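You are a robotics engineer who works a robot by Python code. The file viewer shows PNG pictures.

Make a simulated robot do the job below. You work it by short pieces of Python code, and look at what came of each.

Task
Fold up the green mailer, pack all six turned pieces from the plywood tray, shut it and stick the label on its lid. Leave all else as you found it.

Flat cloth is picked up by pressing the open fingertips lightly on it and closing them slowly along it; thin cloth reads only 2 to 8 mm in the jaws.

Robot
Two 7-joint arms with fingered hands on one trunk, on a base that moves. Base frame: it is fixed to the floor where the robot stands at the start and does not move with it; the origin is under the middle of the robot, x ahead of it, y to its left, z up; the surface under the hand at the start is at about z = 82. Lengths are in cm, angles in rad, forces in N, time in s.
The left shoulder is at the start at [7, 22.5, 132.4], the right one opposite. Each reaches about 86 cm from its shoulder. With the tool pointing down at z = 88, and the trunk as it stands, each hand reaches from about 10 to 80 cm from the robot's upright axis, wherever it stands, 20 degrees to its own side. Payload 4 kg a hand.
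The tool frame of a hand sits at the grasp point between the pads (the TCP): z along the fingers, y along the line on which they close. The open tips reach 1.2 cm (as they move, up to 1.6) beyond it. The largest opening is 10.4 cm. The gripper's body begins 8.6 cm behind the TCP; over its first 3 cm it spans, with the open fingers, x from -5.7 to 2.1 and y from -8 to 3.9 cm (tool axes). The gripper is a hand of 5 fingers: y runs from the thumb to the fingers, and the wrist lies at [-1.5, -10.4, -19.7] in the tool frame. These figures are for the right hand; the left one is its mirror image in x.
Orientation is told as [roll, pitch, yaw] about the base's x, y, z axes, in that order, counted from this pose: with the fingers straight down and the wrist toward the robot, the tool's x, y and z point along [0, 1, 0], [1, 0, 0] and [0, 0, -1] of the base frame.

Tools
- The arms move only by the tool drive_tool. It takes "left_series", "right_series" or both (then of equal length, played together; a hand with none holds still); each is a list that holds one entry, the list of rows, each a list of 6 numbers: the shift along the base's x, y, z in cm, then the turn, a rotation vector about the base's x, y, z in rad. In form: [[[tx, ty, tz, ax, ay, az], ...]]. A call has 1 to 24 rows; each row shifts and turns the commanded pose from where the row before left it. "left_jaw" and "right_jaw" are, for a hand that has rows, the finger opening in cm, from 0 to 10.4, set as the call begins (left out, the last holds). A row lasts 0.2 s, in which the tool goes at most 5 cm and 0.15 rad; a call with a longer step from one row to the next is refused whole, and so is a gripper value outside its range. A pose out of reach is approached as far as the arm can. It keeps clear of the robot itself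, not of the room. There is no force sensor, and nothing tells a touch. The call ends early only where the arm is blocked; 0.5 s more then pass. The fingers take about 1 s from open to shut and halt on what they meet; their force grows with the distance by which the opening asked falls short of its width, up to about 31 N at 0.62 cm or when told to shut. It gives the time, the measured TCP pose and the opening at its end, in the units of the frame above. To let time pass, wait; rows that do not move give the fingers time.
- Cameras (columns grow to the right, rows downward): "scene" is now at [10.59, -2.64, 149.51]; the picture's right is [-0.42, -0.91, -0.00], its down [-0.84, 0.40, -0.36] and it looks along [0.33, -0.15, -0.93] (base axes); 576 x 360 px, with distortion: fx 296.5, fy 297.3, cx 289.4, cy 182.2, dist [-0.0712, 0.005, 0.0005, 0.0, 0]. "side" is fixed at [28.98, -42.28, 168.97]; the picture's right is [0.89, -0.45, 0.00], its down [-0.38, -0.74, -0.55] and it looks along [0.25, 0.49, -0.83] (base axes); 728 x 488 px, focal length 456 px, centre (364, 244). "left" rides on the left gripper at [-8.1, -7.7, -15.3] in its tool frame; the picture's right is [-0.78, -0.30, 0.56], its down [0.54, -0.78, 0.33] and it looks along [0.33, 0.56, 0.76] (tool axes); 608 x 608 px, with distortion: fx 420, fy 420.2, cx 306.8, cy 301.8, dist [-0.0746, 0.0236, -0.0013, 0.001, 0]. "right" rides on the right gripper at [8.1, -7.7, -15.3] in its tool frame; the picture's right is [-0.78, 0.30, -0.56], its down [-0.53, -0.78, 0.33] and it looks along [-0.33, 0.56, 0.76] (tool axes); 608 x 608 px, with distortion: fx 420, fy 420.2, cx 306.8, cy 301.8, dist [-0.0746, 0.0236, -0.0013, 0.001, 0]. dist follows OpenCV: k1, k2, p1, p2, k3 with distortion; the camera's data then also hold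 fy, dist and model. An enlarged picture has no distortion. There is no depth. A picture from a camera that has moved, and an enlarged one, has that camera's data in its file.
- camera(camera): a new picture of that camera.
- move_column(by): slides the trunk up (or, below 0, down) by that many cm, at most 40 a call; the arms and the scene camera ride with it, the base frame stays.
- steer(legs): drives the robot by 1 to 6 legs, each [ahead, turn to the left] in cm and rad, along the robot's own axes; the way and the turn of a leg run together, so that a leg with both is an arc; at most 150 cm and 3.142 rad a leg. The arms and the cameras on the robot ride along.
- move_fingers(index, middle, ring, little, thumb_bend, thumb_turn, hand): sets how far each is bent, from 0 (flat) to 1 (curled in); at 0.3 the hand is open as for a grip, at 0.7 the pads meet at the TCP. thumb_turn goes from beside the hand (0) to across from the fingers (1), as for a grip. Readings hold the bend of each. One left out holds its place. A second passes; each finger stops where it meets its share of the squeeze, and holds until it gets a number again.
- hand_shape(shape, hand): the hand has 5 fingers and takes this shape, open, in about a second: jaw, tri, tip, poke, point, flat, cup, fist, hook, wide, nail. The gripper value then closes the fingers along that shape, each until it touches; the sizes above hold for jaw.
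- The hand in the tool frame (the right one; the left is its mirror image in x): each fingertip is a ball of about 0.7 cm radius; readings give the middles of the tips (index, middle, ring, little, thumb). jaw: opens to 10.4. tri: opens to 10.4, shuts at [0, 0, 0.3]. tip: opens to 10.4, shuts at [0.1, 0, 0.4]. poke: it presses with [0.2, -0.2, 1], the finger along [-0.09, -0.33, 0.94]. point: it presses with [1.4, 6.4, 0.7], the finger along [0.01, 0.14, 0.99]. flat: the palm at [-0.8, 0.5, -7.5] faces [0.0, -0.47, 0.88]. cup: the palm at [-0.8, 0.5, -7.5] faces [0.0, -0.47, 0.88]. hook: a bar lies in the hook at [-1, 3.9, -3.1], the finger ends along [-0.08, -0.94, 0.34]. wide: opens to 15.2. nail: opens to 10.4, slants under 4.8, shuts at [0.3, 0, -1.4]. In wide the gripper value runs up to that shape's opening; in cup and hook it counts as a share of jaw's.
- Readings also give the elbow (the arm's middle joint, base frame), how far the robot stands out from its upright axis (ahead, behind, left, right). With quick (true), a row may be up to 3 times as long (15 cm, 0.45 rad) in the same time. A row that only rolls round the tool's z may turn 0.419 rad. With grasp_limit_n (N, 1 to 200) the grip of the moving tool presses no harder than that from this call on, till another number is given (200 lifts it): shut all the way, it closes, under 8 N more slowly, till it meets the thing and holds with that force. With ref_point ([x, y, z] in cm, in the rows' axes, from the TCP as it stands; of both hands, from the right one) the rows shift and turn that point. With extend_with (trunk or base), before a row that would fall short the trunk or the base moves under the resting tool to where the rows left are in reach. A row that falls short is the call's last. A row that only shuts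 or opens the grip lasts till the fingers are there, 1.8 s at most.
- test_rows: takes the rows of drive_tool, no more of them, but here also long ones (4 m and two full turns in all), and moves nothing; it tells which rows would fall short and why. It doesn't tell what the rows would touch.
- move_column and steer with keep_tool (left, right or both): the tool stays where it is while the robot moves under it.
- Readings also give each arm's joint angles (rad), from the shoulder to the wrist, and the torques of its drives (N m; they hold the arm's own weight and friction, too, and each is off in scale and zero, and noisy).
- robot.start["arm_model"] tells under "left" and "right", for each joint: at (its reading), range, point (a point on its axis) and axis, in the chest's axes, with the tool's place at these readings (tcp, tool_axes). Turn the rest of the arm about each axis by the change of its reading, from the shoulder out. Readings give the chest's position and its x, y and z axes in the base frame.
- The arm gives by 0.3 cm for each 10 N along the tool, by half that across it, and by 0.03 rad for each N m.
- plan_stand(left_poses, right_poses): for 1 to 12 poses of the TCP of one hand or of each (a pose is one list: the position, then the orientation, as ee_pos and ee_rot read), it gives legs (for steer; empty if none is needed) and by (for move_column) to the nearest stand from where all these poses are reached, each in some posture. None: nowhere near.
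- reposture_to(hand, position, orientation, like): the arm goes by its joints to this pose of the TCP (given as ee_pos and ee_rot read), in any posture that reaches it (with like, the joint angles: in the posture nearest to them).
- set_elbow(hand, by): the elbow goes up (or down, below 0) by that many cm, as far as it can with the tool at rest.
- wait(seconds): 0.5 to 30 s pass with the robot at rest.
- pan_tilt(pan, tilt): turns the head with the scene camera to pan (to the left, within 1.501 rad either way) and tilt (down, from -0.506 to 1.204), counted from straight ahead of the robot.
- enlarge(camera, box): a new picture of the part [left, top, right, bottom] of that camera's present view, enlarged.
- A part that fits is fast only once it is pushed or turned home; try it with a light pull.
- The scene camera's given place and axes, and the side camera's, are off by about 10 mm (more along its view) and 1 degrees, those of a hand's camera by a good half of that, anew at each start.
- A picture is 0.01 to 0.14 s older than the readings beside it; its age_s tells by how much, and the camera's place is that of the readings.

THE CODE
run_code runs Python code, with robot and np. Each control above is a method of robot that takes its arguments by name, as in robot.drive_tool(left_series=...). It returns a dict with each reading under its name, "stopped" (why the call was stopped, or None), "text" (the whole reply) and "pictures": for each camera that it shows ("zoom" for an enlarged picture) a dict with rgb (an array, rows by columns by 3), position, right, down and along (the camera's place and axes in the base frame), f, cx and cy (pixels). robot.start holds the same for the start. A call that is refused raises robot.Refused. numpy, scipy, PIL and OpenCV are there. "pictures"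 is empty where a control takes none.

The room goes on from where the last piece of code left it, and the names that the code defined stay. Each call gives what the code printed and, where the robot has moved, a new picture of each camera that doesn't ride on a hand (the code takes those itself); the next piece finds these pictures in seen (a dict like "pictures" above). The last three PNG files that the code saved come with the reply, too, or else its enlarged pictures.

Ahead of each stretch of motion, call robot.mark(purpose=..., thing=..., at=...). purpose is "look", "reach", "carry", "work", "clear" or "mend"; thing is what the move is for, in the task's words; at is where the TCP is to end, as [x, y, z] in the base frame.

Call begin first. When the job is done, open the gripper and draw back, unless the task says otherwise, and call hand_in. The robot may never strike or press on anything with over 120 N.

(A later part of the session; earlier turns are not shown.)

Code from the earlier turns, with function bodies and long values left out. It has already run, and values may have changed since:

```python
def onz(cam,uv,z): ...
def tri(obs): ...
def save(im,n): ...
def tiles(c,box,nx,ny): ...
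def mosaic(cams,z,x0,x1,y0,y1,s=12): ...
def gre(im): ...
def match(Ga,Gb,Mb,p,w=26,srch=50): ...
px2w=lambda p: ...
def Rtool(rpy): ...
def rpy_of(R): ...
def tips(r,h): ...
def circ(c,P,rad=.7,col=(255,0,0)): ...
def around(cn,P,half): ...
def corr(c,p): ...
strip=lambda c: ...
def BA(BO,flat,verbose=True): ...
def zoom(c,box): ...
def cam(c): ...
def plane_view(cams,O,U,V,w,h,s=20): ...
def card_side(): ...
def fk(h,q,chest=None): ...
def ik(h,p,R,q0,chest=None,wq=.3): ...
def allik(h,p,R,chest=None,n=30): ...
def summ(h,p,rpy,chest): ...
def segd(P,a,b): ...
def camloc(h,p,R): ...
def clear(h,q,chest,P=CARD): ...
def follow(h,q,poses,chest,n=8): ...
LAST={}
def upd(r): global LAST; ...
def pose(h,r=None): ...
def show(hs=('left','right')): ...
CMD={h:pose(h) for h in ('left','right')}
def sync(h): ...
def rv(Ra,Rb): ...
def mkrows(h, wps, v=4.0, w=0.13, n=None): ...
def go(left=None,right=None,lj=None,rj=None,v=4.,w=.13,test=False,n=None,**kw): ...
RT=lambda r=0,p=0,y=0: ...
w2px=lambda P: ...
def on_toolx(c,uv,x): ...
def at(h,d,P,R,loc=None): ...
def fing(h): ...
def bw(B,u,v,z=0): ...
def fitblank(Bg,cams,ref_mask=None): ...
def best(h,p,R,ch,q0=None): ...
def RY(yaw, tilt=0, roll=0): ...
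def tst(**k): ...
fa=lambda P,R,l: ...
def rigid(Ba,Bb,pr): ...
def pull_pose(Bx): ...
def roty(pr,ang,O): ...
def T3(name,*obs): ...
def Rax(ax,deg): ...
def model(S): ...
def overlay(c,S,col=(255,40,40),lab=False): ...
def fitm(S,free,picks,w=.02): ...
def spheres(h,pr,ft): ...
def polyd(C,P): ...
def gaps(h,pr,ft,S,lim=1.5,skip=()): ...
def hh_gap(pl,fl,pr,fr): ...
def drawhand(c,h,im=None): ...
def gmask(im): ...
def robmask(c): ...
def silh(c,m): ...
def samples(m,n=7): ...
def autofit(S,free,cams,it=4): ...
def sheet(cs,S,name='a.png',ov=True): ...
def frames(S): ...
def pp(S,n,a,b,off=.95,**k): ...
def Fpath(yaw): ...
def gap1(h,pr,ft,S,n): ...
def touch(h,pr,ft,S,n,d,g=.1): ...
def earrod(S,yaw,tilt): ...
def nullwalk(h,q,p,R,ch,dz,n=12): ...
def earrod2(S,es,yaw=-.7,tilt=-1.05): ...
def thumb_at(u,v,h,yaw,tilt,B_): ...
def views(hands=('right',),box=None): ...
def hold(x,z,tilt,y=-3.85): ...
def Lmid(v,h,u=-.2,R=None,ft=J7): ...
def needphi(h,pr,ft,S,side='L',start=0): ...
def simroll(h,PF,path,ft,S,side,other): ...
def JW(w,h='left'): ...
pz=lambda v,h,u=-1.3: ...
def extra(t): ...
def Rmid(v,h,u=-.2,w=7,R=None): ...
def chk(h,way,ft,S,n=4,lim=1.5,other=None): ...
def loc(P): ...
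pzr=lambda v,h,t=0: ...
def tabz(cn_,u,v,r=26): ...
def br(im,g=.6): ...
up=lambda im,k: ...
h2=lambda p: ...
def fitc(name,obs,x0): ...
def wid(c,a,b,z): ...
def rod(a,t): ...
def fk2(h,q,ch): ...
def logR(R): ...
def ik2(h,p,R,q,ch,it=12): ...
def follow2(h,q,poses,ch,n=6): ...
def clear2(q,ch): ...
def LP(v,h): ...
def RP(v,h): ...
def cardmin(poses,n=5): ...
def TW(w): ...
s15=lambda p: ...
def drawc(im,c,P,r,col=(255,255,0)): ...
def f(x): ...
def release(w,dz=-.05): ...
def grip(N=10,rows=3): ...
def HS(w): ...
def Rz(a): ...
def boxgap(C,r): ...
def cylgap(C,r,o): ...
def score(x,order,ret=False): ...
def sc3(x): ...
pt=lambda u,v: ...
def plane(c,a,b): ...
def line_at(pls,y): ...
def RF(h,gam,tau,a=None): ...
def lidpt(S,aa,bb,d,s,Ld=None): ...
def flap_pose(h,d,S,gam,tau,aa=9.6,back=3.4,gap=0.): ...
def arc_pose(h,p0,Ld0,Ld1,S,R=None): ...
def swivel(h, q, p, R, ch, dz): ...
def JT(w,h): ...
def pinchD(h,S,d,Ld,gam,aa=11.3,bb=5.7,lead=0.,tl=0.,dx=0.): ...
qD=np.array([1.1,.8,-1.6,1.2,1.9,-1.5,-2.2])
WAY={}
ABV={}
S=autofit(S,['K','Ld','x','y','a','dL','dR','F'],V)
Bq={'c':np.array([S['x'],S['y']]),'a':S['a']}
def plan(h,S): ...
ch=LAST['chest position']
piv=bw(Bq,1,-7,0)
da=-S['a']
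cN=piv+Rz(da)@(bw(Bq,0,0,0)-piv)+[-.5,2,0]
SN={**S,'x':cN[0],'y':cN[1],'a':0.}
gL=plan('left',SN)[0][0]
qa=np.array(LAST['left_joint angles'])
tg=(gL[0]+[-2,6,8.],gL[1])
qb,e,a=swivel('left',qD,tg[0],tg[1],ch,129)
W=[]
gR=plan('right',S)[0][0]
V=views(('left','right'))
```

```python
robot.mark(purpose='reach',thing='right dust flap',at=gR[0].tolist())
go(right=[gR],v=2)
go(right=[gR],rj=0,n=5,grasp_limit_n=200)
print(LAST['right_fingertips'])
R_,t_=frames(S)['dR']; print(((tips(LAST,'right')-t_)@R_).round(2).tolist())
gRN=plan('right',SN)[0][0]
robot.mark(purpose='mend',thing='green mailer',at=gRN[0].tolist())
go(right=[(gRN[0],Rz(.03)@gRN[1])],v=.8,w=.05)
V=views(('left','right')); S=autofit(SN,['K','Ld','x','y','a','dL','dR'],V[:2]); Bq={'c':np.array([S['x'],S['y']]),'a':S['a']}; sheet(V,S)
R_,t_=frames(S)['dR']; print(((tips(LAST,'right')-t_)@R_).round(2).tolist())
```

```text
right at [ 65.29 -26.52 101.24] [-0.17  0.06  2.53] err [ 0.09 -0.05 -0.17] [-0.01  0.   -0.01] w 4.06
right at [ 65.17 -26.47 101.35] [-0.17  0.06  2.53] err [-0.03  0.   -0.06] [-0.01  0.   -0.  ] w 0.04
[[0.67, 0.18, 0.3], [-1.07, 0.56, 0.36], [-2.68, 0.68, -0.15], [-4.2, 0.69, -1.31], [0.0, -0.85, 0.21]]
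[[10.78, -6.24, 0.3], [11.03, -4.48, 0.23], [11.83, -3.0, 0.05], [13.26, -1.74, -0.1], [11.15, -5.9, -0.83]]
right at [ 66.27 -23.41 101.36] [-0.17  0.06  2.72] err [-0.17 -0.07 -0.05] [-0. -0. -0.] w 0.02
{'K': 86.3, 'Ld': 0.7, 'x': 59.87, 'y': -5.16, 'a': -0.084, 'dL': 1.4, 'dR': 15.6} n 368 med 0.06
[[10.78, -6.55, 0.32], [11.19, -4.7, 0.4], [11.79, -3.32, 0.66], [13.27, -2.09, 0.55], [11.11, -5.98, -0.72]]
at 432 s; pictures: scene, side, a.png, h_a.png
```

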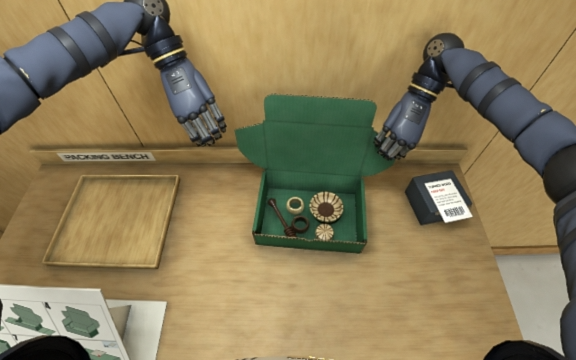

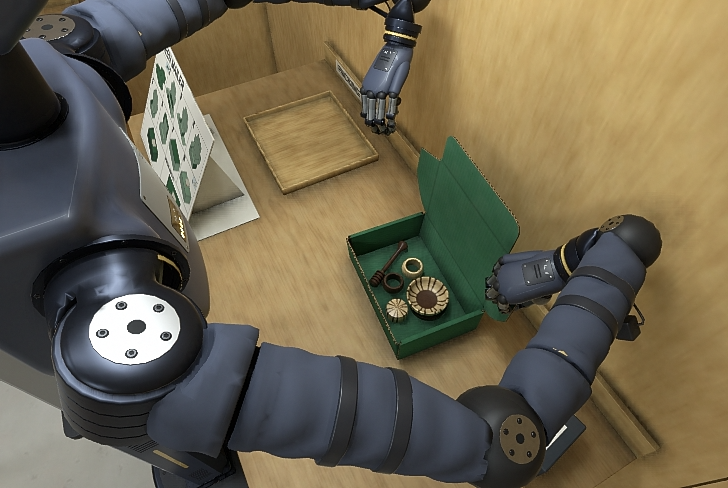

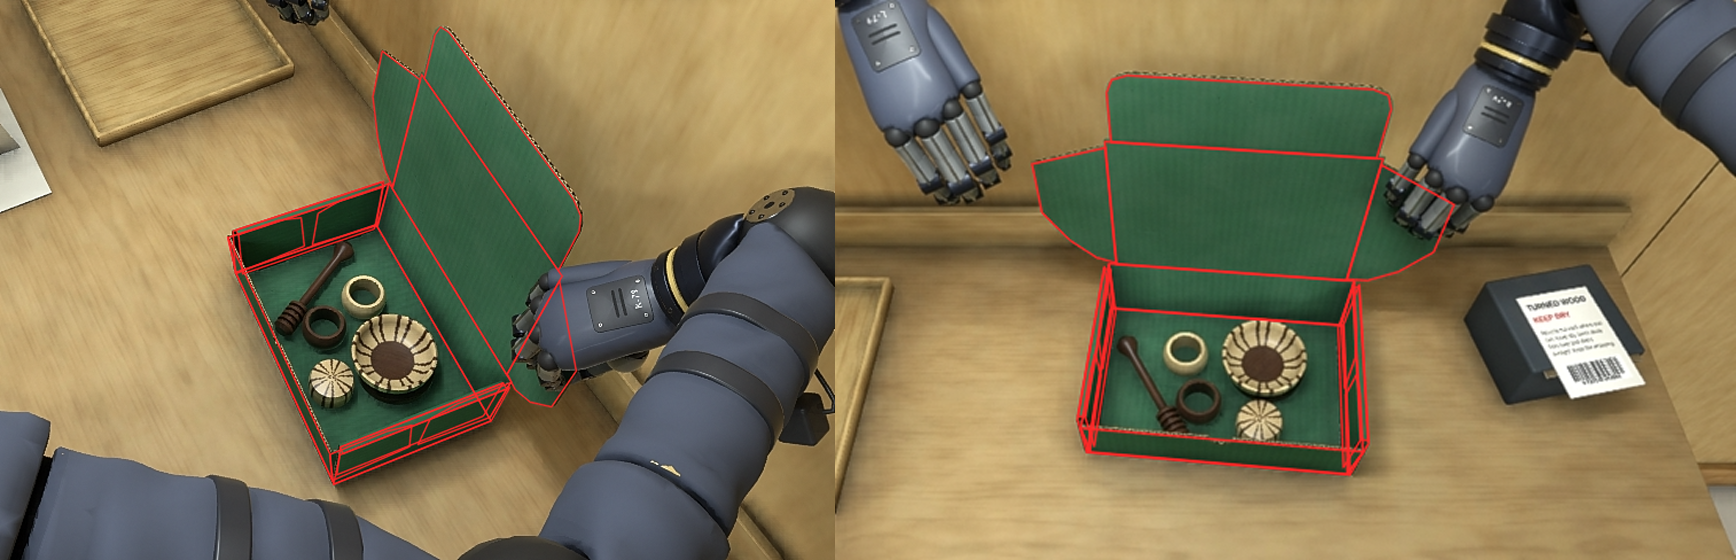

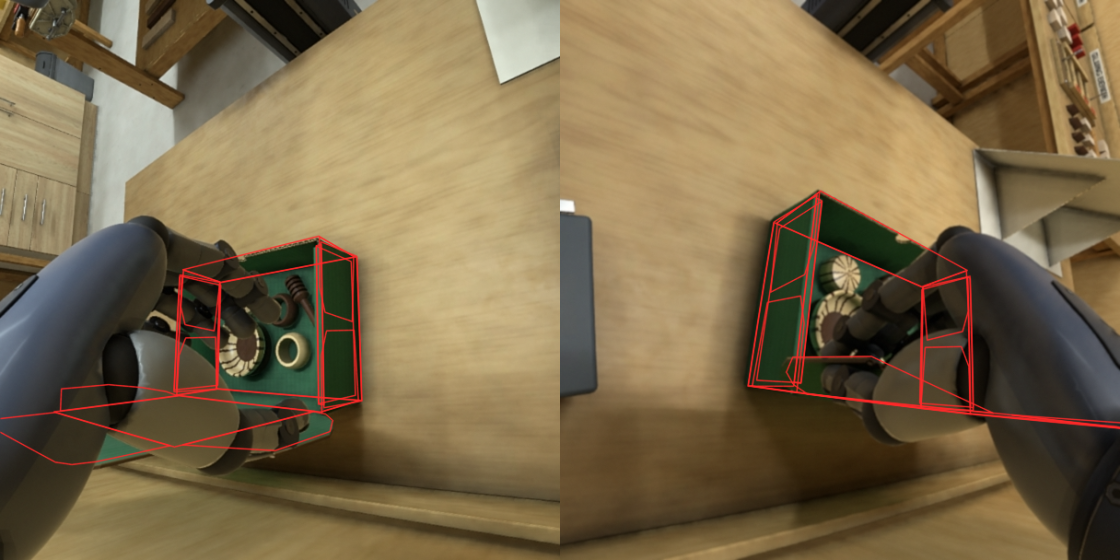

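```python
gL,_=pinchD('left',S,S['dL'],S['Ld'],77,aa=11.3,bb=5.7,lead=20,tl=-.25)
A_=frames(S)['dL'][0][:,0]; zt=gL[1][:,2]
WL=[(gL[0]-zt*6.5+[-.6,1.0,0],gL[1]),(gL[0]-zt*3.5,gL[1]),gL]
xm=max((lambda C,r,n:(C[:,0]+r).max())(*spheres('left',p,JT(4,'left'))) for p in WL); print('xmax',xm,[p[0].round(1) for p in WL])
chk('left',WL,JT(4,'left'),S,lim=.8,n=3); tst(left=WL); print(cardmin(WL))
if xm<79.3:
    robot.mark(purpose='reach',thing='left dust flap',at=gL[0].tolist())
    go(left=WL,v=2)
    go(left=[gL],lj=0,n=5,grasp_limit_n=200)
    print(LAST['left_fingertips'])
    V=views(('left','right')); S=autofit(S,['K','Ld','x','y','a','dL','dR'],V[:2]); Bq={'c':np.array([S['x'],S['y']]),'a':S['a']}; sheet(V,S)
    R_,t_=frames(S)['dL']; print(((tips(LAST,'left')-t_)@R_).round(2).tolist()); show()
```

```text
xmax 80.65041406389689 [array([ 68.6,  13.5, 107.6]), array([ 69.9,  12.1, 104.7]), array([ 70.8,  11.6, 101.4])]
[ 70.8  11.6 101.4] {'dL': ('tip3', 0.7)} 
['every row is in reach']
(15.1, array([ 1.39,  0.37, -1.55,  0.98,  1.93, -1.57, -2.3 ]), np.float64(0.02))
at 432 s; pictures: scene, side
```

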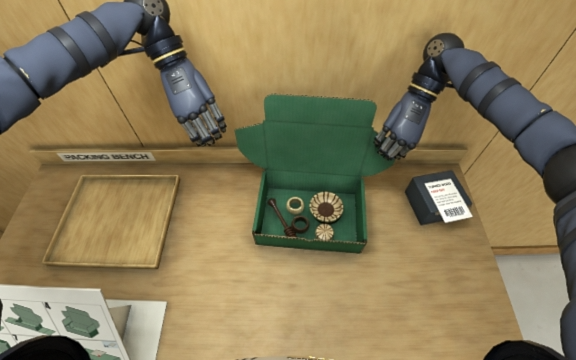

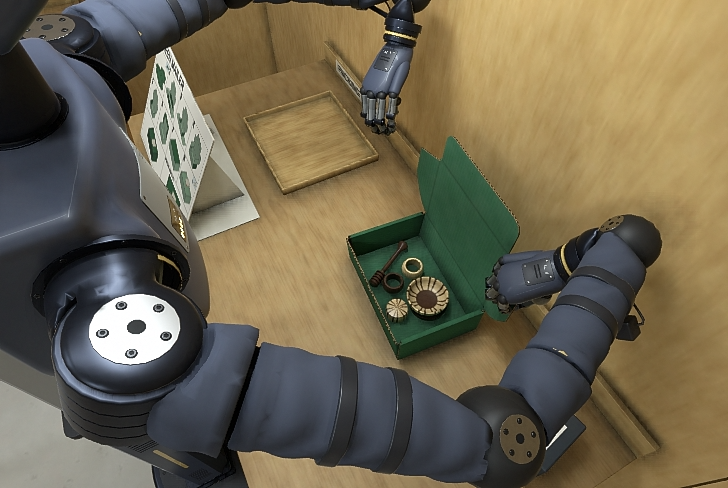

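```python
for g_ in (60,66,72):
    for ld in (20,26):
        for tl_ in (-.22,-.3):
            p,_=pinchD('left',S,S['dL'],S['Ld'],g_,aa=11.0,bb=5.6,lead=ld,tl=tl_); C,r,n=spheres('left',p,JT(4.5,'left'))
            print(g_,ld,tl_,round((C[:,0]+r).max(),1),n[(C[:,0]+r).argmax()],gaps('left',p,JT(4.5,'left'),S,lim=1))
```

```text
60 20 -0.22 79.4 wrist {}
60 20 -0.3 77.7 wrist {'dL': ('tip2', 0.9)}
60 26 -0.22 78.3 wrist {'dL': ('tip2', 0.6)}
60 26 -0.3 76.6 wrist {'Ld': ('tip3', 1.0), 'dL': ('tip2', 0.5)}
66 20 -0.22 80.1 wrist {'dL': ('tip2', 1.0)}
66 20 -0.3 78.4 wrist {'dL': ('tip2', 0.9)}
66 26 -0.22 79.1 wrist {'Ld': ('tip3', 0.8), 'dL': ('tip3', 0.6)}
66 26 -0.3 77.5 wrist {'Ld': ('tip3', 0.8), 'dL': ('tip2', 0.5)}
72 20 -0.22 80.7 wrist {'dL': ('tip3', 1.0)}
72 20 -0.3 79.0 wrist {'dL': ('tip2', 0.9)}
72 26 -0.22 80.0 wrist {'Ld': ('tip3', 0.6), 'dL': ('tip3', 0.5)}
72 26 -0.3 78.4 wrist {'Ld': ('tip3', 0.6), 'dL': ('tip3', 0.5)}
at 432 s; pictures: none, as the robot has not moved
```

```python
gL,_=pinchD('left',S,S['dL'],S['Ld'],66,aa=11.0,bb=5.5,lead=21,tl=-.275)
A_=frames(S)['dL'][0][:,0]; B_=frames(S)['dL'][0][:,1]
WL=[(gL[0]+A_*6+B_*3+[-.8,0,0],gL[1]),(gL[0]+A_*3.2+B_*1.2+[-.3,0,0],gL[1]),gL]
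xm=max((lambda C,r,n:(C[:,0]+r).max())(*spheres('left',p,JT(4.5,'left'))) for p in WL); print('xmax',xm,[p[0].round(1) for p in WL])
chk('left',WL,JT(4.5,'left'),S,lim=.8,n=3); print(cardmin(WL))
if xm<79.3:
    robot.mark(purpose='reach',thing='left dust flap',at=gL[0].tolist())
    go(left=WL,v=2,lj=4.5)
    go(left=[gL],lj=0,n=5,grasp_limit_n=200)
    print(LAST['left_fingertips'])
    V=views(('left','right')); S=autofit(S,['K','Ld','x','y','a','dL','dR'],V[:2]); Bq={'c':np.array([S['x'],S['y']]),'a':S['a']}; sheet(V,S)
    R_,t_=frames(S)['dL']; print(((tips(LAST,'left')-t_)@R_).round(2).tolist()); show()
```

```text
xmax 78.75152843757927 [array([ 70.5,  14.4, 107.1]), array([ 70.7,  12.6, 104.3]), array([ 70.8,  11.4, 101.1])]
(14.0, array([ 1.33,  0.49, -1.48,  1.12,  1.97, -1.42, -2.35]), np.float64(0.02))
left at [ 70.76  11.44 101.15] [ 0.41  0.21 -2.73] err [-0.05  0.01  0.09] [-0.  0. -0.] w 4.3
left at [ 70.75  11.41 101.14] [ 0.41  0.2  -2.73] err [-0.06 -0.02  0.08] [-0.    0.01 -0.01] w 0.21
[[-0.65, 0.4, 0.49], [1.03, 0.73, 0.3], [2.73, 1.12, -0.13], [4.32, 1.02, -1.22], [-0.03, -0.84, 0.25]]
{'K': 86.6, 'Ld': 2.5, 'x': 60.9, 'y': -5.01, 'a': -0.115, 'dL': 12.1, 'dR': 15.3} n 322 med 0.06
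[[10.27, 5.94, 0.49], [11.04, 4.4, 0.51], [12.01, 2.89, 0.66], [13.63, 1.85, 0.58], [10.99, 5.84, -0.72]]
left [70.75, 11.41, 101.14] [0.408, 0.202, -2.732] w 0.21 jaw elbow [47.99, 36.31, 125.67] q [ 1.33  0.49 -1.49  1.11  1.98 -1.43 -2.36]
right [66.29, -23.43, 101.31] [-0.173, 0.064, 2.718] w 0.02 jaw elbow [45.05, -40.03, 122.41] q [ 1.18  0.61 -1.19  1.1   1.77 -1.82 -2.29]
chest [11.76, -0.05, 132.58] card clearance 14.3 t 435.9
at 436 s; pictures: scene, side, a.png, h_a.png
```

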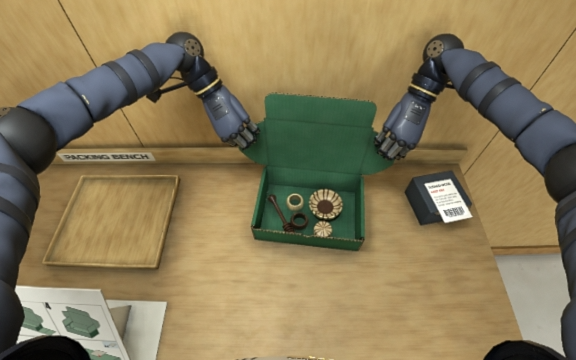

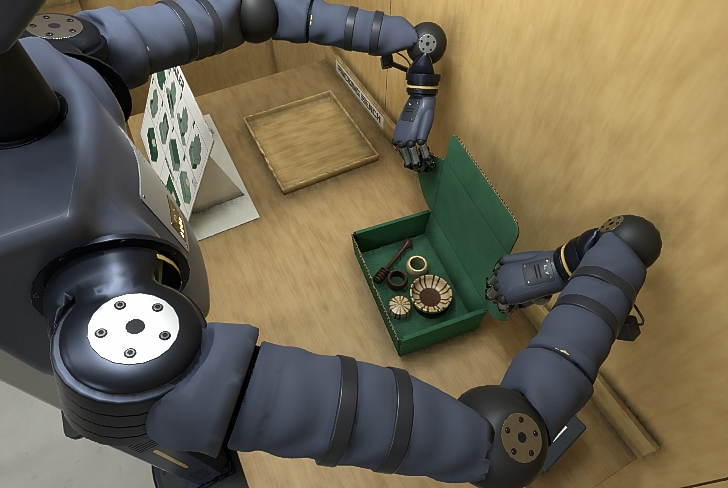

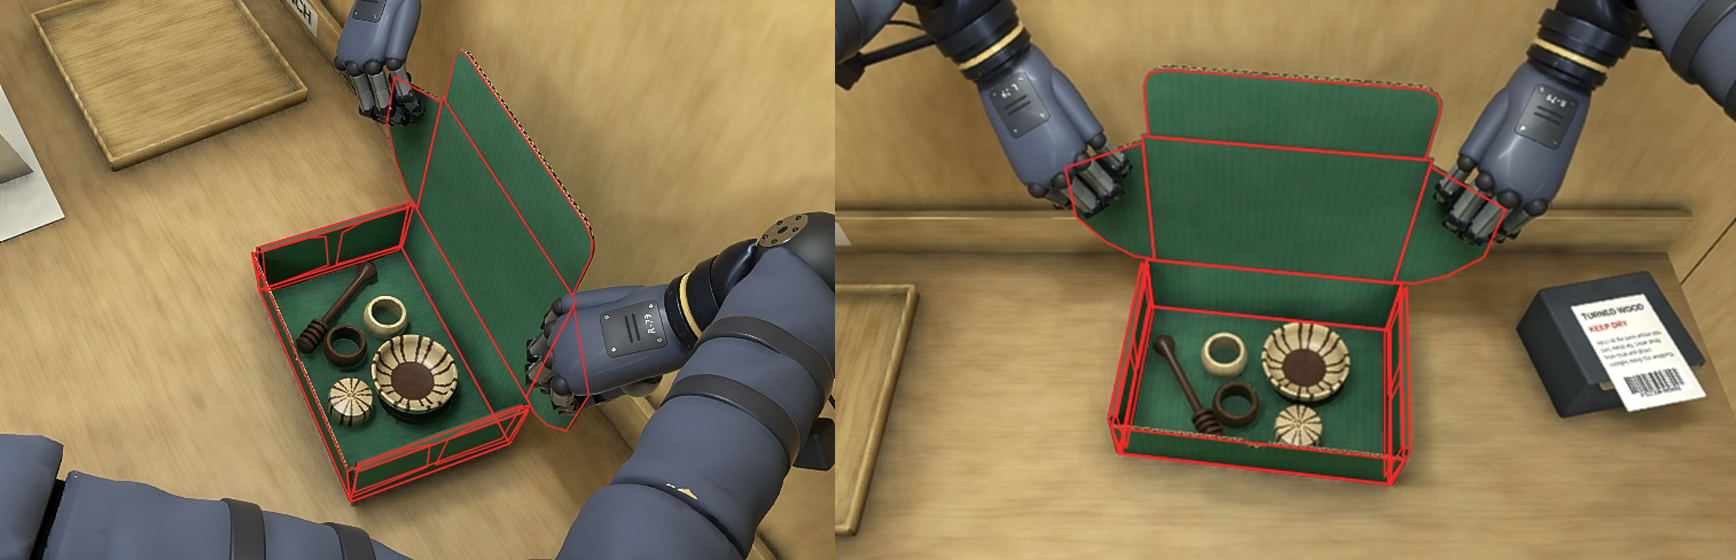

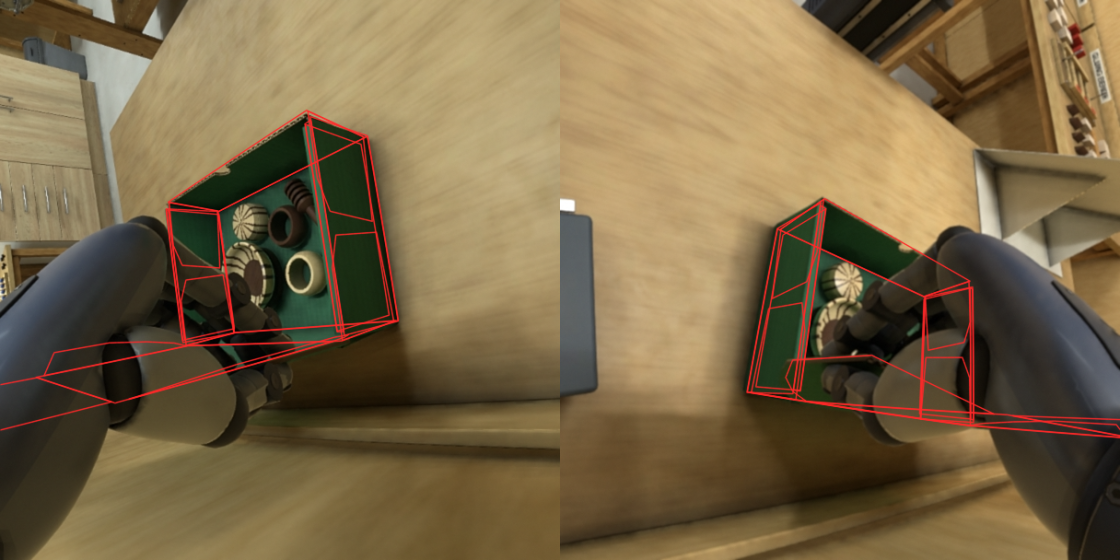

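```python
def relpose(h,S):
    R,t=frames(S)['dL' if h=='left' else 'dR']; p,Rh=CMD[h]; return R.T@(p-t),R.T@Rh
def slerp(Ra,Rb_,t):
    w=logR(Rb_@Ra.T); an=np.linalg.norm(w); return Ra if an<1e-6 else rod(w/an,an*t)@Ra
def onflap(h,S2,rel):
    R,t=frames(S2)['dL' if h=='left' else 'dR']; return (t+R@rel[0],R@rel[1])
REL={h:relpose(h,S) for h in ('left','right')}; print({h:REL[h][0].round(2) for h in REL})
RELT={}
for h in REL:
    pr,S2=pinchD(h,S,90,0,74 if h=='left' else 78,lead=5,tl=-.04); RELT[h]=frames(S2)['dL' if h=='left' else 'dR'][0].T@pr[1]
FW={h:[] for h in REL}; SS=[]
for t in (.17,.34,.5,.67,.84,1):
    S2={**S,'dL':S['dL']+(96-S['dL'])*t,'dR':S['dR']+(96-S['dR'])*t,'a':S['a']*(1-t),'y':S['y']-.5*t}; SS.append(S2)
    for h in REL: FW[h].append(onflap(h,S2,(REL[h][0],slerp(REL[h][1],RELT[h],t))))
ch=LAST['chest position']
for h in REL:
    q=np.array(LAST[h+'_joint angles'])
    for pr,S2 in zip(FW[h],SS):
        q,e,a=follow2(h,q,[pr],ch,3)[-1]; C,r,nm=spheres(h,pr,JT(.2,h))
        print(h,pr[0].round(1),q.round(1),'e%.1f'%e,'elb',fk2(h,q,ch)[2][3].round(0),'xmax %.1f'%(C[:,0]+r).max(),gaps(h,pr,JT(.2,h),S2,lim=.8,skip=('dL','dR')),round(clear2(q,ch),1) if h=='left' else '')
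tst(left=FW['left'],right=FW['right'])
robot.mark(purpose='work',thing='dust flaps of the green mailer',at=FW['left'][-1][0].tolist())
go(left=FW['left'][:3],right=FW['right'][:3],v=1,w=.1)
V=views(('left','right')); S1=autofit(SS[2],['Ld','x','y','a','dL','dR'],V[:2]); sheet(V,S1)
```

```text
{'left': array([10.98,  5.65,  0.07]), 'right': array([11.32, -5.86,  0.08])}
left [ 69.1  11.2 101.1] [ 1.3  0.6 -1.5  1.3  1.9 -1.3 -2.1] e0.0 elb [ 47.  39. 126.] xmax 75.8 {} 14.0
left [ 67.6  10.6 101.1] [ 1.3  0.6 -1.5  1.4  1.9 -1.1 -1.8] e0.0 elb [ 46.  41. 126.] xmax 72.9 {} 13.9
left [ 66.4   9.7 101.1] [ 1.3  0.7 -1.6  1.6  1.8 -1.  -1.4] e0.0 elb [ 45.  42. 126.] xmax 70.4 {} 14.0
left [ 65.4   8.5 101.1] [ 1.3  0.7 -1.6  1.7  1.7 -0.9 -1.1] e0.0 elb [ 45.  42. 127.] xmax 69.4 {} 14.3
left [ 64.7   7.1 101.1] [ 1.4  0.7 -1.6  1.8  1.5 -0.8 -0.7] e0.0 elb [ 45.  42. 127.] xmax 69.2 {} 14.7
left [ 64.5   5.8 101.1] [ 1.4  0.7 -1.7  1.8  1.2 -0.8 -0.2] e0.0 elb [ 45.  42. 127.] xmax 69.3 {} 14.5
right [ 65.6 -22.6 101.4] [ 1.1  0.7 -1.1  1.2  1.8 -1.7 -2. ] e0.0 elb [ 43. -42. 122.] xmax 76.6 {} 
right [ 64.8 -21.7 101.4] [ 1.1  0.8 -1.1  1.4  1.8 -1.6 -1.8] e0.0 elb [ 41. -44. 121.] xmax 74.0 {} 
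right [ 64.4 -20.7 101.5] [ 1.   0.8 -1.1  1.5  1.8 -1.4 -1.6] e0.0 elb [ 40. -45. 121.] xmax 71.6 {} 
right [ 64.1 -19.4 101.5] [ 1.   0.9 -1.1  1.6  1.7 -1.2 -1.3] e0.0 elb [ 38. -46. 121.] xmax 69.1 {} 
right [ 64.1 -18.1 101.5] [ 1.   0.9 -1.1  1.7  1.6 -1.1 -1. ] e0.0 elb [ 38. -47. 121.] xmax 68.7 {} 
right [ 64.3 -16.8 101.5] [ 1.   0.9 -1.1  1.8  1.4 -1.  -0.7] e0.0 elb [ 38. -47. 121.] xmax 69.4 {'Ld': ('f3', 0.7)} 
['every row is in reach']
left at [ 66.36   9.71 101.21] [ 0.33  0.13 -2.06] err [-0.    0.04  0.1 ] [-0.   -0.   -0.01] w 0.08
right at [ 64.18 -20.78 101.47] [-0.18  0.05  2.04] err [-0.18 -0.11  0.02] [-0.01  0.   -0.  ] w 0.01
{'Ld': -0.1, 'x': 60.28, 'y': -5.12, 'a': -0.064, 'dL': 53.1, 'dR': 53.9} n 302 med 0.06
at 438 s; pictures: scene, side, a.png, h_a.png
```

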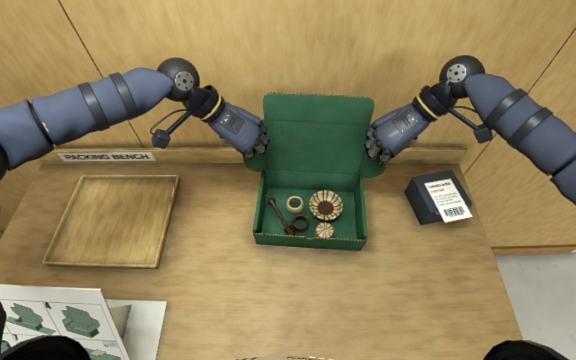

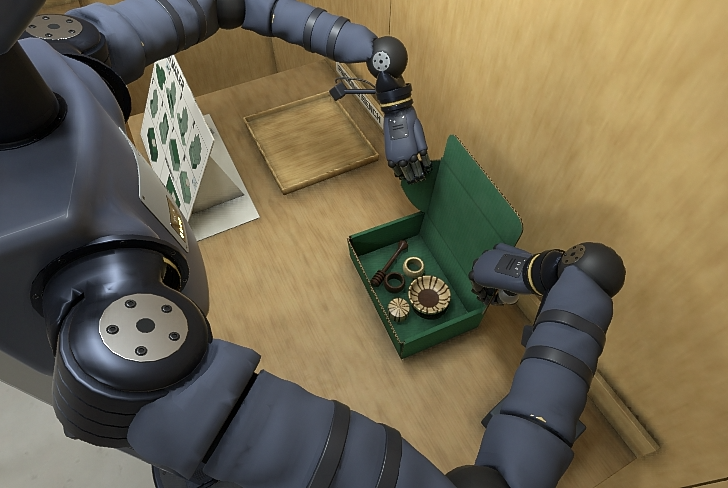

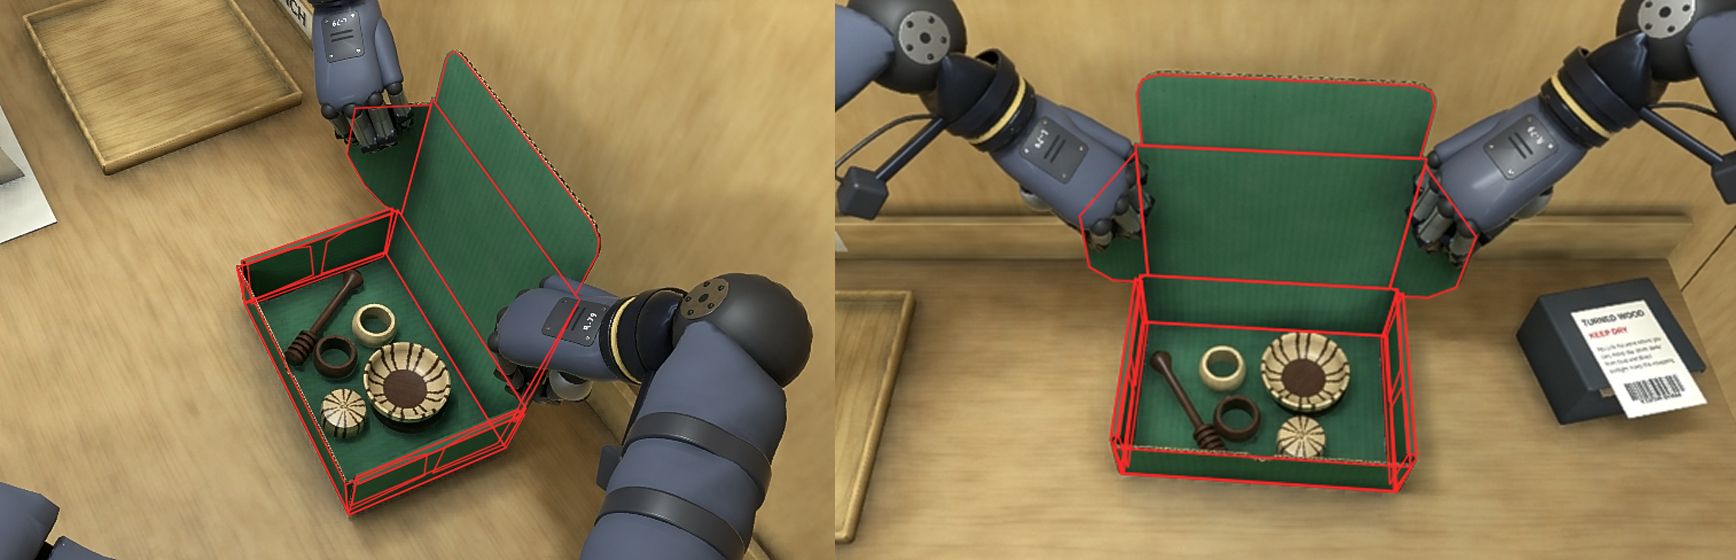

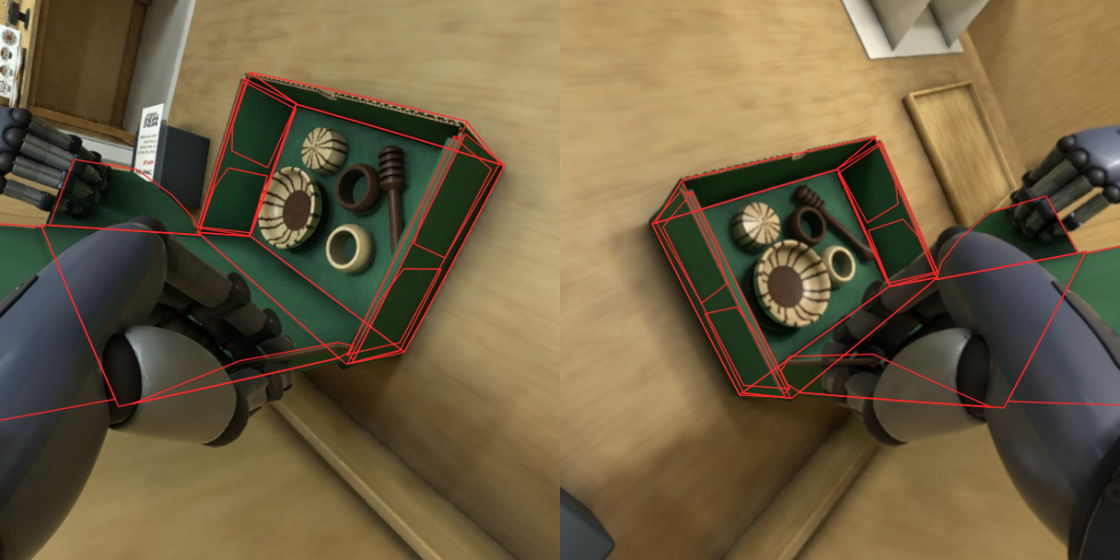

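```python
go(left=FW['left'][3:],right=FW['right'][3:],v=1,w=.1)
V=views(('left','right')); S1=autofit({**SS[5],'Ld':0,'x':SS[5]['x']-.6},['Ld','x','y','a','dL','dR'],V); sheet(V,S1)
for h,n_ in (('left','dL'),('right','dR')):
    R_,t_=frames(S1)[n_]; print(h,((tips(LAST,h)-t_)@R_).round(2).tolist())
print(loc(tips(LAST,'left'))); show()
```

```text
left at [ 64.62   5.88 101.28] [ 0.28  0.04 -1.38] err [0.12 0.1  0.16] [ 0.   -0.01 -0.01] w 0.08
right at [ 64.36 -16.76 101.38] [-0.19  0.05  1.37] err [ 0.05  0.   -0.08] [-0.  0.  0.] w 0.01
{'Ld': 0.4, 'x': 60.56, 'y': -5.61, 'a': -0.004, 'dL': 94.9, 'dR': 96.6} n 390 med 0.08
left [[10.29, 5.99, 0.23], [10.97, 4.51, 0.52], [11.92, 3.0, 0.6], [13.4, 1.91, 0.58], [10.78, 5.66, -0.77]]
right [[10.58, -6.37, 0.27], [11.11, -4.58, 0.38], [11.65, -3.11, 0.7], [13.31, -1.96, 0.48], [10.88, -5.8, -0.75]]
[[ 2.11 10.91 18.39]
 [ 3.65 10.91 19.  ]
 [ 5.19 11.14 19.87]
 [ 6.33 11.38 21.29]
 [ 2.26 11.95 18.86]]
left [64.62, 5.88, 101.28] [0.276, 0.041, -1.375] w 0.08 jaw elbow [44.93, 41.69, 126.73] q [ 1.36  0.68 -1.65  1.82  1.22 -0.76 -0.24]
right [64.36, -16.76, 101.38] [-0.194, 0.047, 1.373] w 0.01 jaw elbow [37.7, -46.95, 120.86] q [ 0.98  0.89 -1.13  1.8   1.41 -1.02 -0.67]
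chest [11.71, -0.05, 132.39] card clearance 14.5 t 439.7
at 440 s; pictures: scene, side, a.png, h_a.png
```

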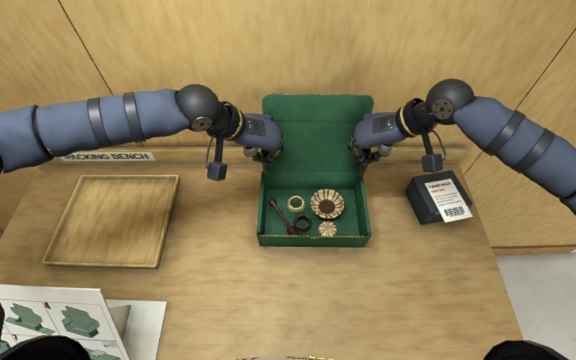

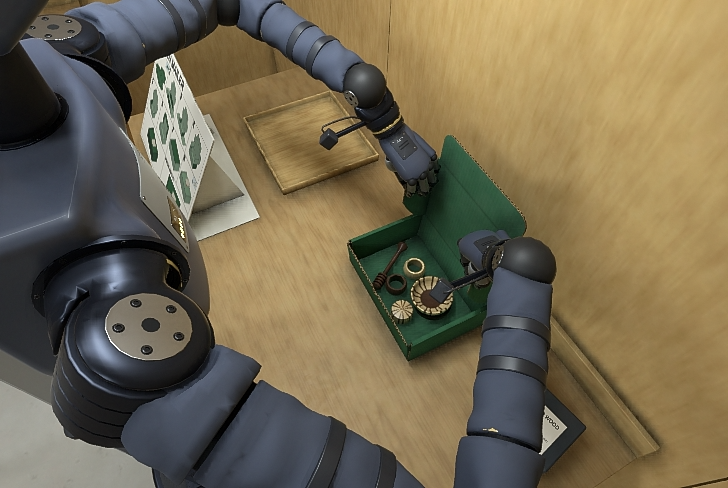

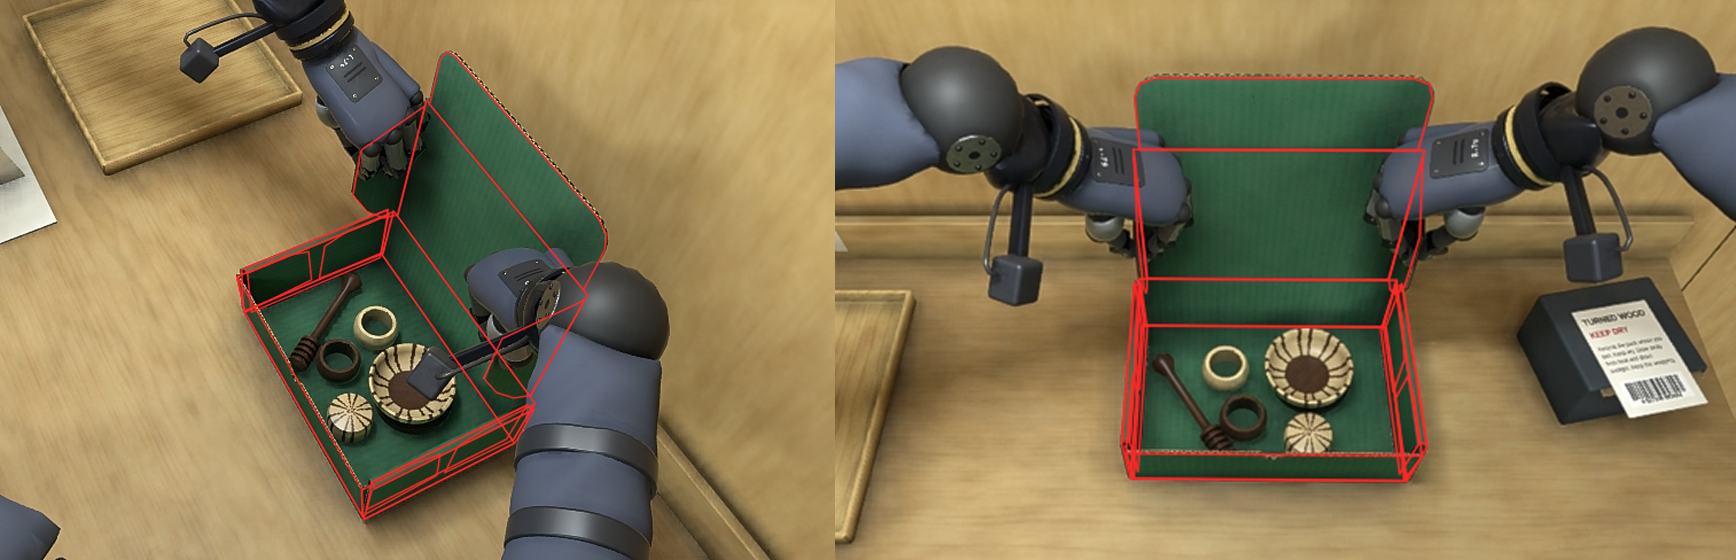

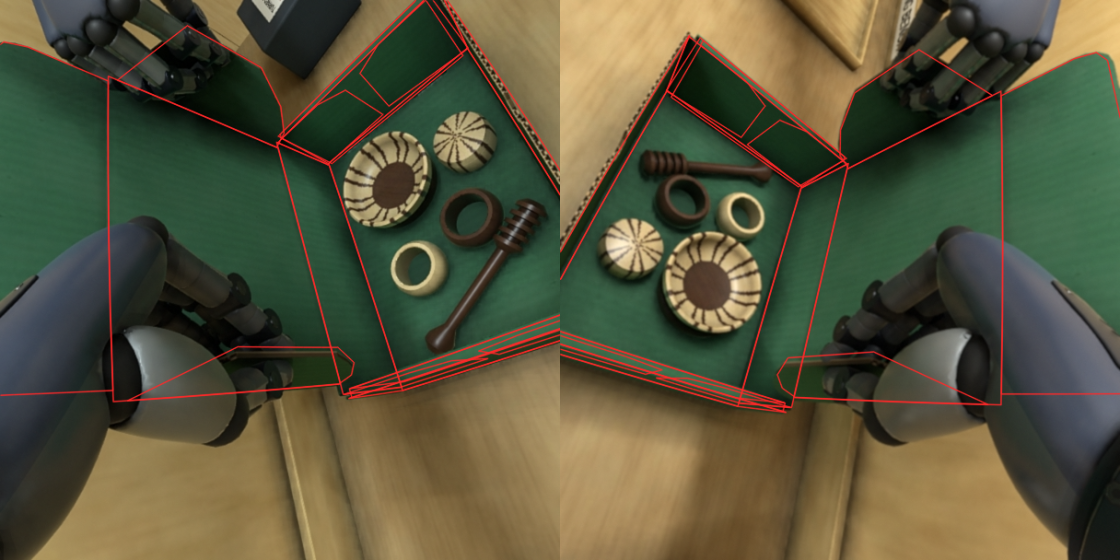

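```python
S=dict(S1); Bq={'c':np.array([S['x'],S['y']]),'a':S['a']}
REL={h:relpose(h,S) for h in ('left','right')}; print({h:REL[h][0].round(2) for h in REL})
for gl,ldl in ((80,0),(84,-4),(86,-8)):
  RELT={}
  for h in REL:
    pr,S2=pinchD(h,S,90,0,gl if h=='left' else 80,lead=ldl if h=='left' else 2,tl=-.04); RELT[h]=frames(S2)['dL' if h=='left' else 'dR'][0].T@pr[1]
  AW={h:[] for h in REL}; SS=[]
  for t in (.2,.4,.6,.8,1):
    S2={**S,'dL':S['dL']+(91-S['dL'])*t**2,'dR':S['dR']+(91-S['dR'])*t**2,'a':S['a']*(1-t),'x':S['x']+(69.2-S['x'])*t,'Ld':S['Ld']+(52-S['Ld'])*t}; SS.append(S2)
    for h in REL: AW[h].append(onflap(h,S2,(REL[h][0],slerp(REL[h][1],RELT[h],t))))
  for h in REL:
    q=np.array(LAST[h+'_joint angles'])
    for pr,S2 in zip(AW[h],SS):
        q,e,a=follow2(h,q,[pr],ch,3)[-1]
    print(gl,ldl,h,pr[0].round(1),q.round(1),'elb',fk2(h,q,ch)[2][3].round(0),'wr',fk2(h,q,ch)[2][5].round(0),gaps(h,pr,JT(.2,h),S2,lim=1.5,skip=('dL','dR')),round(clear2(q,ch),1) if h=='left' else '')
    if h=='left':
        A_=frames(S2)['Ld'][0][:,0]; out=(pr[0]+A_*5,pr[1]); q2=follow2(h,q,[out],ch,3)[-1][0]; print('   withdrawn',round(clear2(q2,ch),1),[ (ez,round(clear2(swivel(h,q,pr[0],pr[1],ch,ez)[0],ch),1),swivel(h,q,pr[0],pr[1],ch,ez)[0].round(1).tolist()) for ez in (120,124)])
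```

```text
{'left': array([10.78,  5.74,  0.06]), 'right': array([11.12, -5.9 ,  0.13])}
80 0 left [66.4  6.2 92.9] [ 0.7  0.7 -1.5  1.8 -0.3 -0.5  0.1] elb [ 37.  43. 113.] wr [ 50.  16. 104.] {'Ld': ('tip3', 0.9), 'T': ('f3', 1.1)} 0.2
   withdrawn 0.8 [(120, np.float64(7.8), [1.1, 0.7, -1.9, 1.8, -0.5, -0.6, 0.6]), (124, np.float64(10.1), [1.3, 0.6, -2.2, 1.8, -0.6, -0.7, 0.9])]
80 0 right [ 66.  -17.3  93. ] [ 0.3  0.9 -0.9  1.8  0.2 -0.2 -0.6] elb [ 27. -47. 112.] wr [ 49. -27. 104.] {'Ld': ('f3', 1.0), 'T': ('f3', 1.1)} 
84 -4 left [66.4  6.2 92.9] [ 0.9  0.7 -1.5  1.8 -0.  -0.5 -0.1] elb [ 39.  43. 116.] wr [ 51.  16. 106.] {'Ld': ('f3', 0.8), 'T': ('palm', 0.5)} 2.9
   withdrawn 3.3 [(120, np.float64(8.3), [1.1, 0.7, -1.8, 1.8, -0.2, -0.5, 0.3]), (124, np.float64(10.6), [1.3, 0.6, -2.1, 1.8, -0.4, -0.6, 0.6])]
84 -4 right [ 66.  -17.3  93. ] [ 0.3  0.9 -0.9  1.8  0.2 -0.2 -0.6] elb [ 27. -47. 112.] wr [ 49. -27. 104.] {'Ld': ('f3', 1.0), 'T': ('f3', 1.1)} 
86 -8 left [66.4  6.2 92.9] [ 0.9  0.7 -1.6  1.8  0.1 -0.5 -0.2] elb [ 40.  43. 117.] wr [ 52.  16. 107.] {'Ld': ('f3', 0.8), 'T': ('palm', 0.1)} 4.9
   withdrawn 5.1 [(120, np.float64(8.4), [1.1, 0.7, -1.8, 1.8, -0.0, -0.5, 0.1]), (124, np.float64(11.3), [1.3, 0.6, -2.1, 1.8, -0.2, -0.5, 0.4])]
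86 -8 right [ 66.  -17.3  93. ] [ 0.3  0.9 -0.9  1.8  0.2 -0.2 -0.6] elb [ 27. -47. 112.] wr [ 49. -27. 104.] {'Ld': ('f3', 1.0), 'T': ('f3', 1.1)}
at 440 s; pictures: none, as the robot has not moved
```

```python
import inspect
V=views(('left','right')); sheet(V,S)
```

```text
at 440 s; pictures: a.png, h_a.png
```

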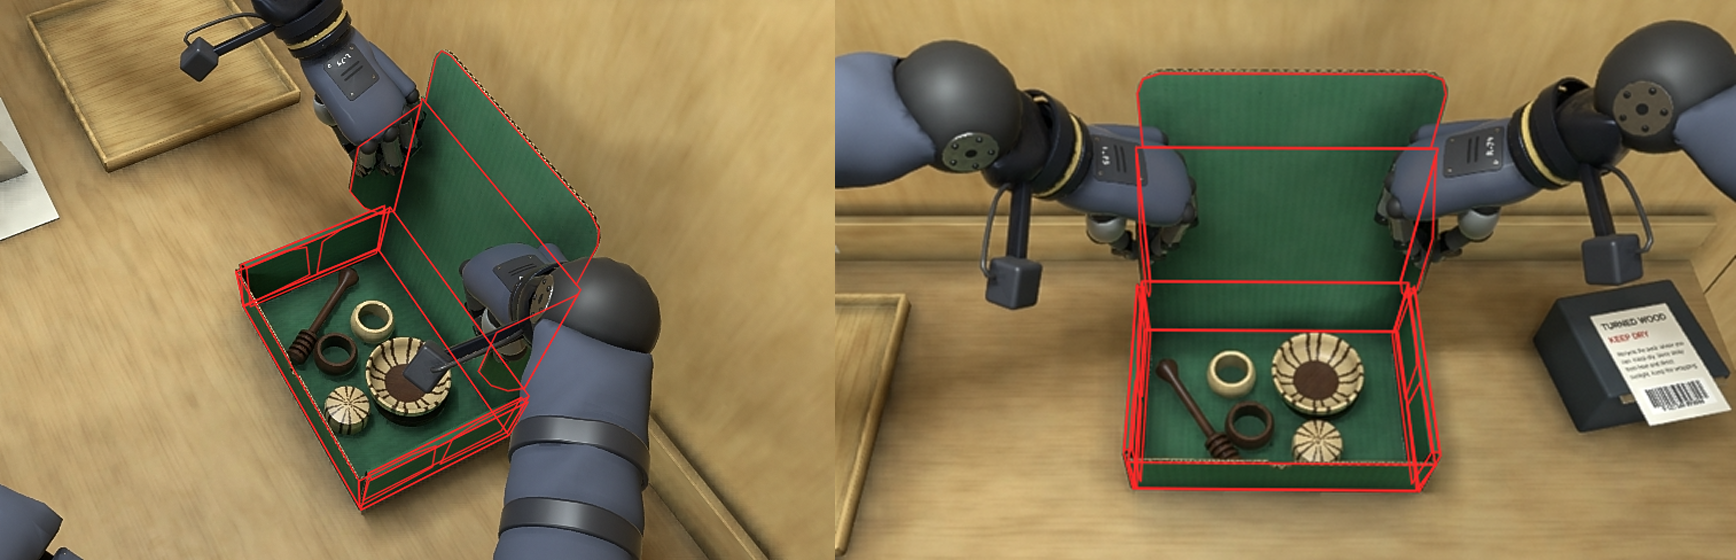

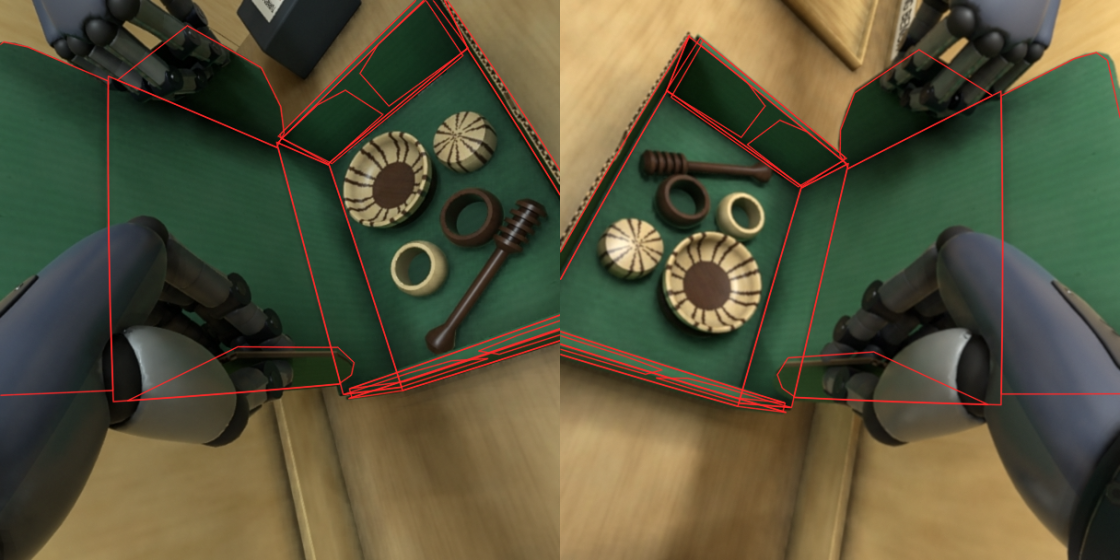

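```python
print(LAST['text'])
for h in ('left','right'):
    rel=relpose(h,S); s=1 if h=='left' else -1
    z=rel[1][:,2]; y=rel[1][:,1]
    print(h,'rel p',rel[0].round(2),'z',z.round(3),'y',y.round(3),'gam',np.degrees(np.arctan2(-z[0],-s*z[1])).round(1))
    print('REL',REL[h][0].round(2))
    for (p,R),S2 in zip(AW[h],SS):
        Rf,t=frames(S2)['dL' if h=='left' else 'dR']; z=Rf.T@R[:,2]
        print('  ',p.round(2),'Ld',round(S2['Ld'],1),'x',round(S2['x'],1),'d',round(S2['dL'],1),round(S2['dR'],1),'gam',np.degrees(np.arctan2(-z[0],-s*z[1])).round(1),(Rf.T@(p-t)).round(2))
```

```text
clock: 439.7
left_ee_pos: [64.62, 5.88, 101.28]
left_ee_rot: [0.276, 0.041, -1.375]
left_width: 0.08
left_shape: jaw
left_bend: [0.71, 0.7, 0.7, 0.7, 0.68, 1.0]
left_fingertips: [[-0.58, 0.24, 0.49], [1.0, 0.68, 0.29], [2.72, 0.9, -0.14], [4.22, 0.96, -1.2], [-0.02, -0.73, 0.2]]
left_joint angles: [1.363, 0.684, -1.653, 1.822, 1.223, -0.759, -0.241]
left_joint torques: [14.18, 2.81, 6.31, 1.69, -0.02, 0.6, 0.22]
left_elbow: [44.93, 41.69, 126.73]
right_ee_pos: [64.36, -16.76, 101.38]
right_ee_rot: [-0.194, 0.047, 1.373]
right_width: 0.01
right_shape: jaw
right_bend: [0.72, 0.71, 0.7, 0.71, 0.67, 1.0]
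right_fingertips: [[0.63, 0.11, 0.32], [-1.22, 0.34, 0.22], [-2.75, 0.76, 0.02], [-4.28, 0.57, -1.31], [-0.06, -0.87, 0.21]]
right_joint angles: [0.983, 0.89, -1.126, 1.801, 1.41, -1.023, -0.672]
right_joint torques: [14.54, 4.37, 6.66, 0.92, -0.22, 0.53, 0.04]
right_elbow: [37.7, -46.95, 120.86]
left joints allow a turn about the tool's z of: [2.967, -1.92]
right joints allow a turn about the tool's z of: [2.094, -2.793]
trunk travel left (down, up): [-81.9, 12.1]
robot x, y, heading: [12.04, -0.18, -0.001]
stands out: [58.3, 27.0, 48.5, 54.7]
chest position: [11.71, -0.05, 132.39]
chest axes: [[1.0, -0.0009, -0.0001], [0.0009, 1.0, -0.0001], [0.0001, 0.0001, 1.0]]
head pan, tilt: [0.002, 0.979]
left rel p [10.78  5.74  0.06] z [-0.95 -0.3  -0.07] y [-0.03 -0.12  0.99] gam 72.3
REL [10.78  5.74  0.06]
   [ 64.33   5.8  100.01] Ld 10.7 x 62.3 d 94.8 96.4 gam 74.9 [10.78  5.74  0.06]
   [64.38  5.86 98.58] Ld 21.0 x 64.0 d 94.3 95.7 gam 77.6 [10.78  5.74  0.06]
   [64.71  5.94 96.87] Ld 31.4 x 65.7 d 93.5 94.6 gam 80.3 [10.78  5.74  0.06]
   [65.37  6.05 94.94] Ld 41.7 x 67.5 d 92.4 93.0 gam 83.0 [10.78  5.74  0.06]
   [66.4   6.19 92.86] Ld 52.0 x 69.2 d 91.0 91.0 gam 85.7 [10.78  5.74  0.06]
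right rel p [11.12 -5.9   0.13] z [-0.97  0.24 -0.05] y [-0.03  0.08  1.  ] gam 76.1
REL [11.12 -5.9   0.13]
   [ 64.08 -16.78 100.33] Ld 10.7 x 62.3 d 94.8 96.4 gam 76.9 [11.12 -5.9   0.13]
   [ 64.09 -16.84  98.86] Ld 21.0 x 64.0 d 94.3 95.7 gam 77.7 [11.12 -5.9   0.13]
   [ 64.39 -16.95  97.1 ] Ld 31.4 x 65.7 d 93.5 94.6 gam 78.5 [11.12 -5.9   0.13]
   [ 65.02 -17.12  95.12] Ld 41.7 x 67.5 d 92.4 93.0 gam 79.3 [11.12 -5.9   0.13]
   [ 66.04 -17.33  92.96] Ld 52.0 x 69.2 d 91.0 91.0 gam 80.1 [11.12 -5.9   0.13]
at 440 s; pictures: none, as the robot has not moved
```

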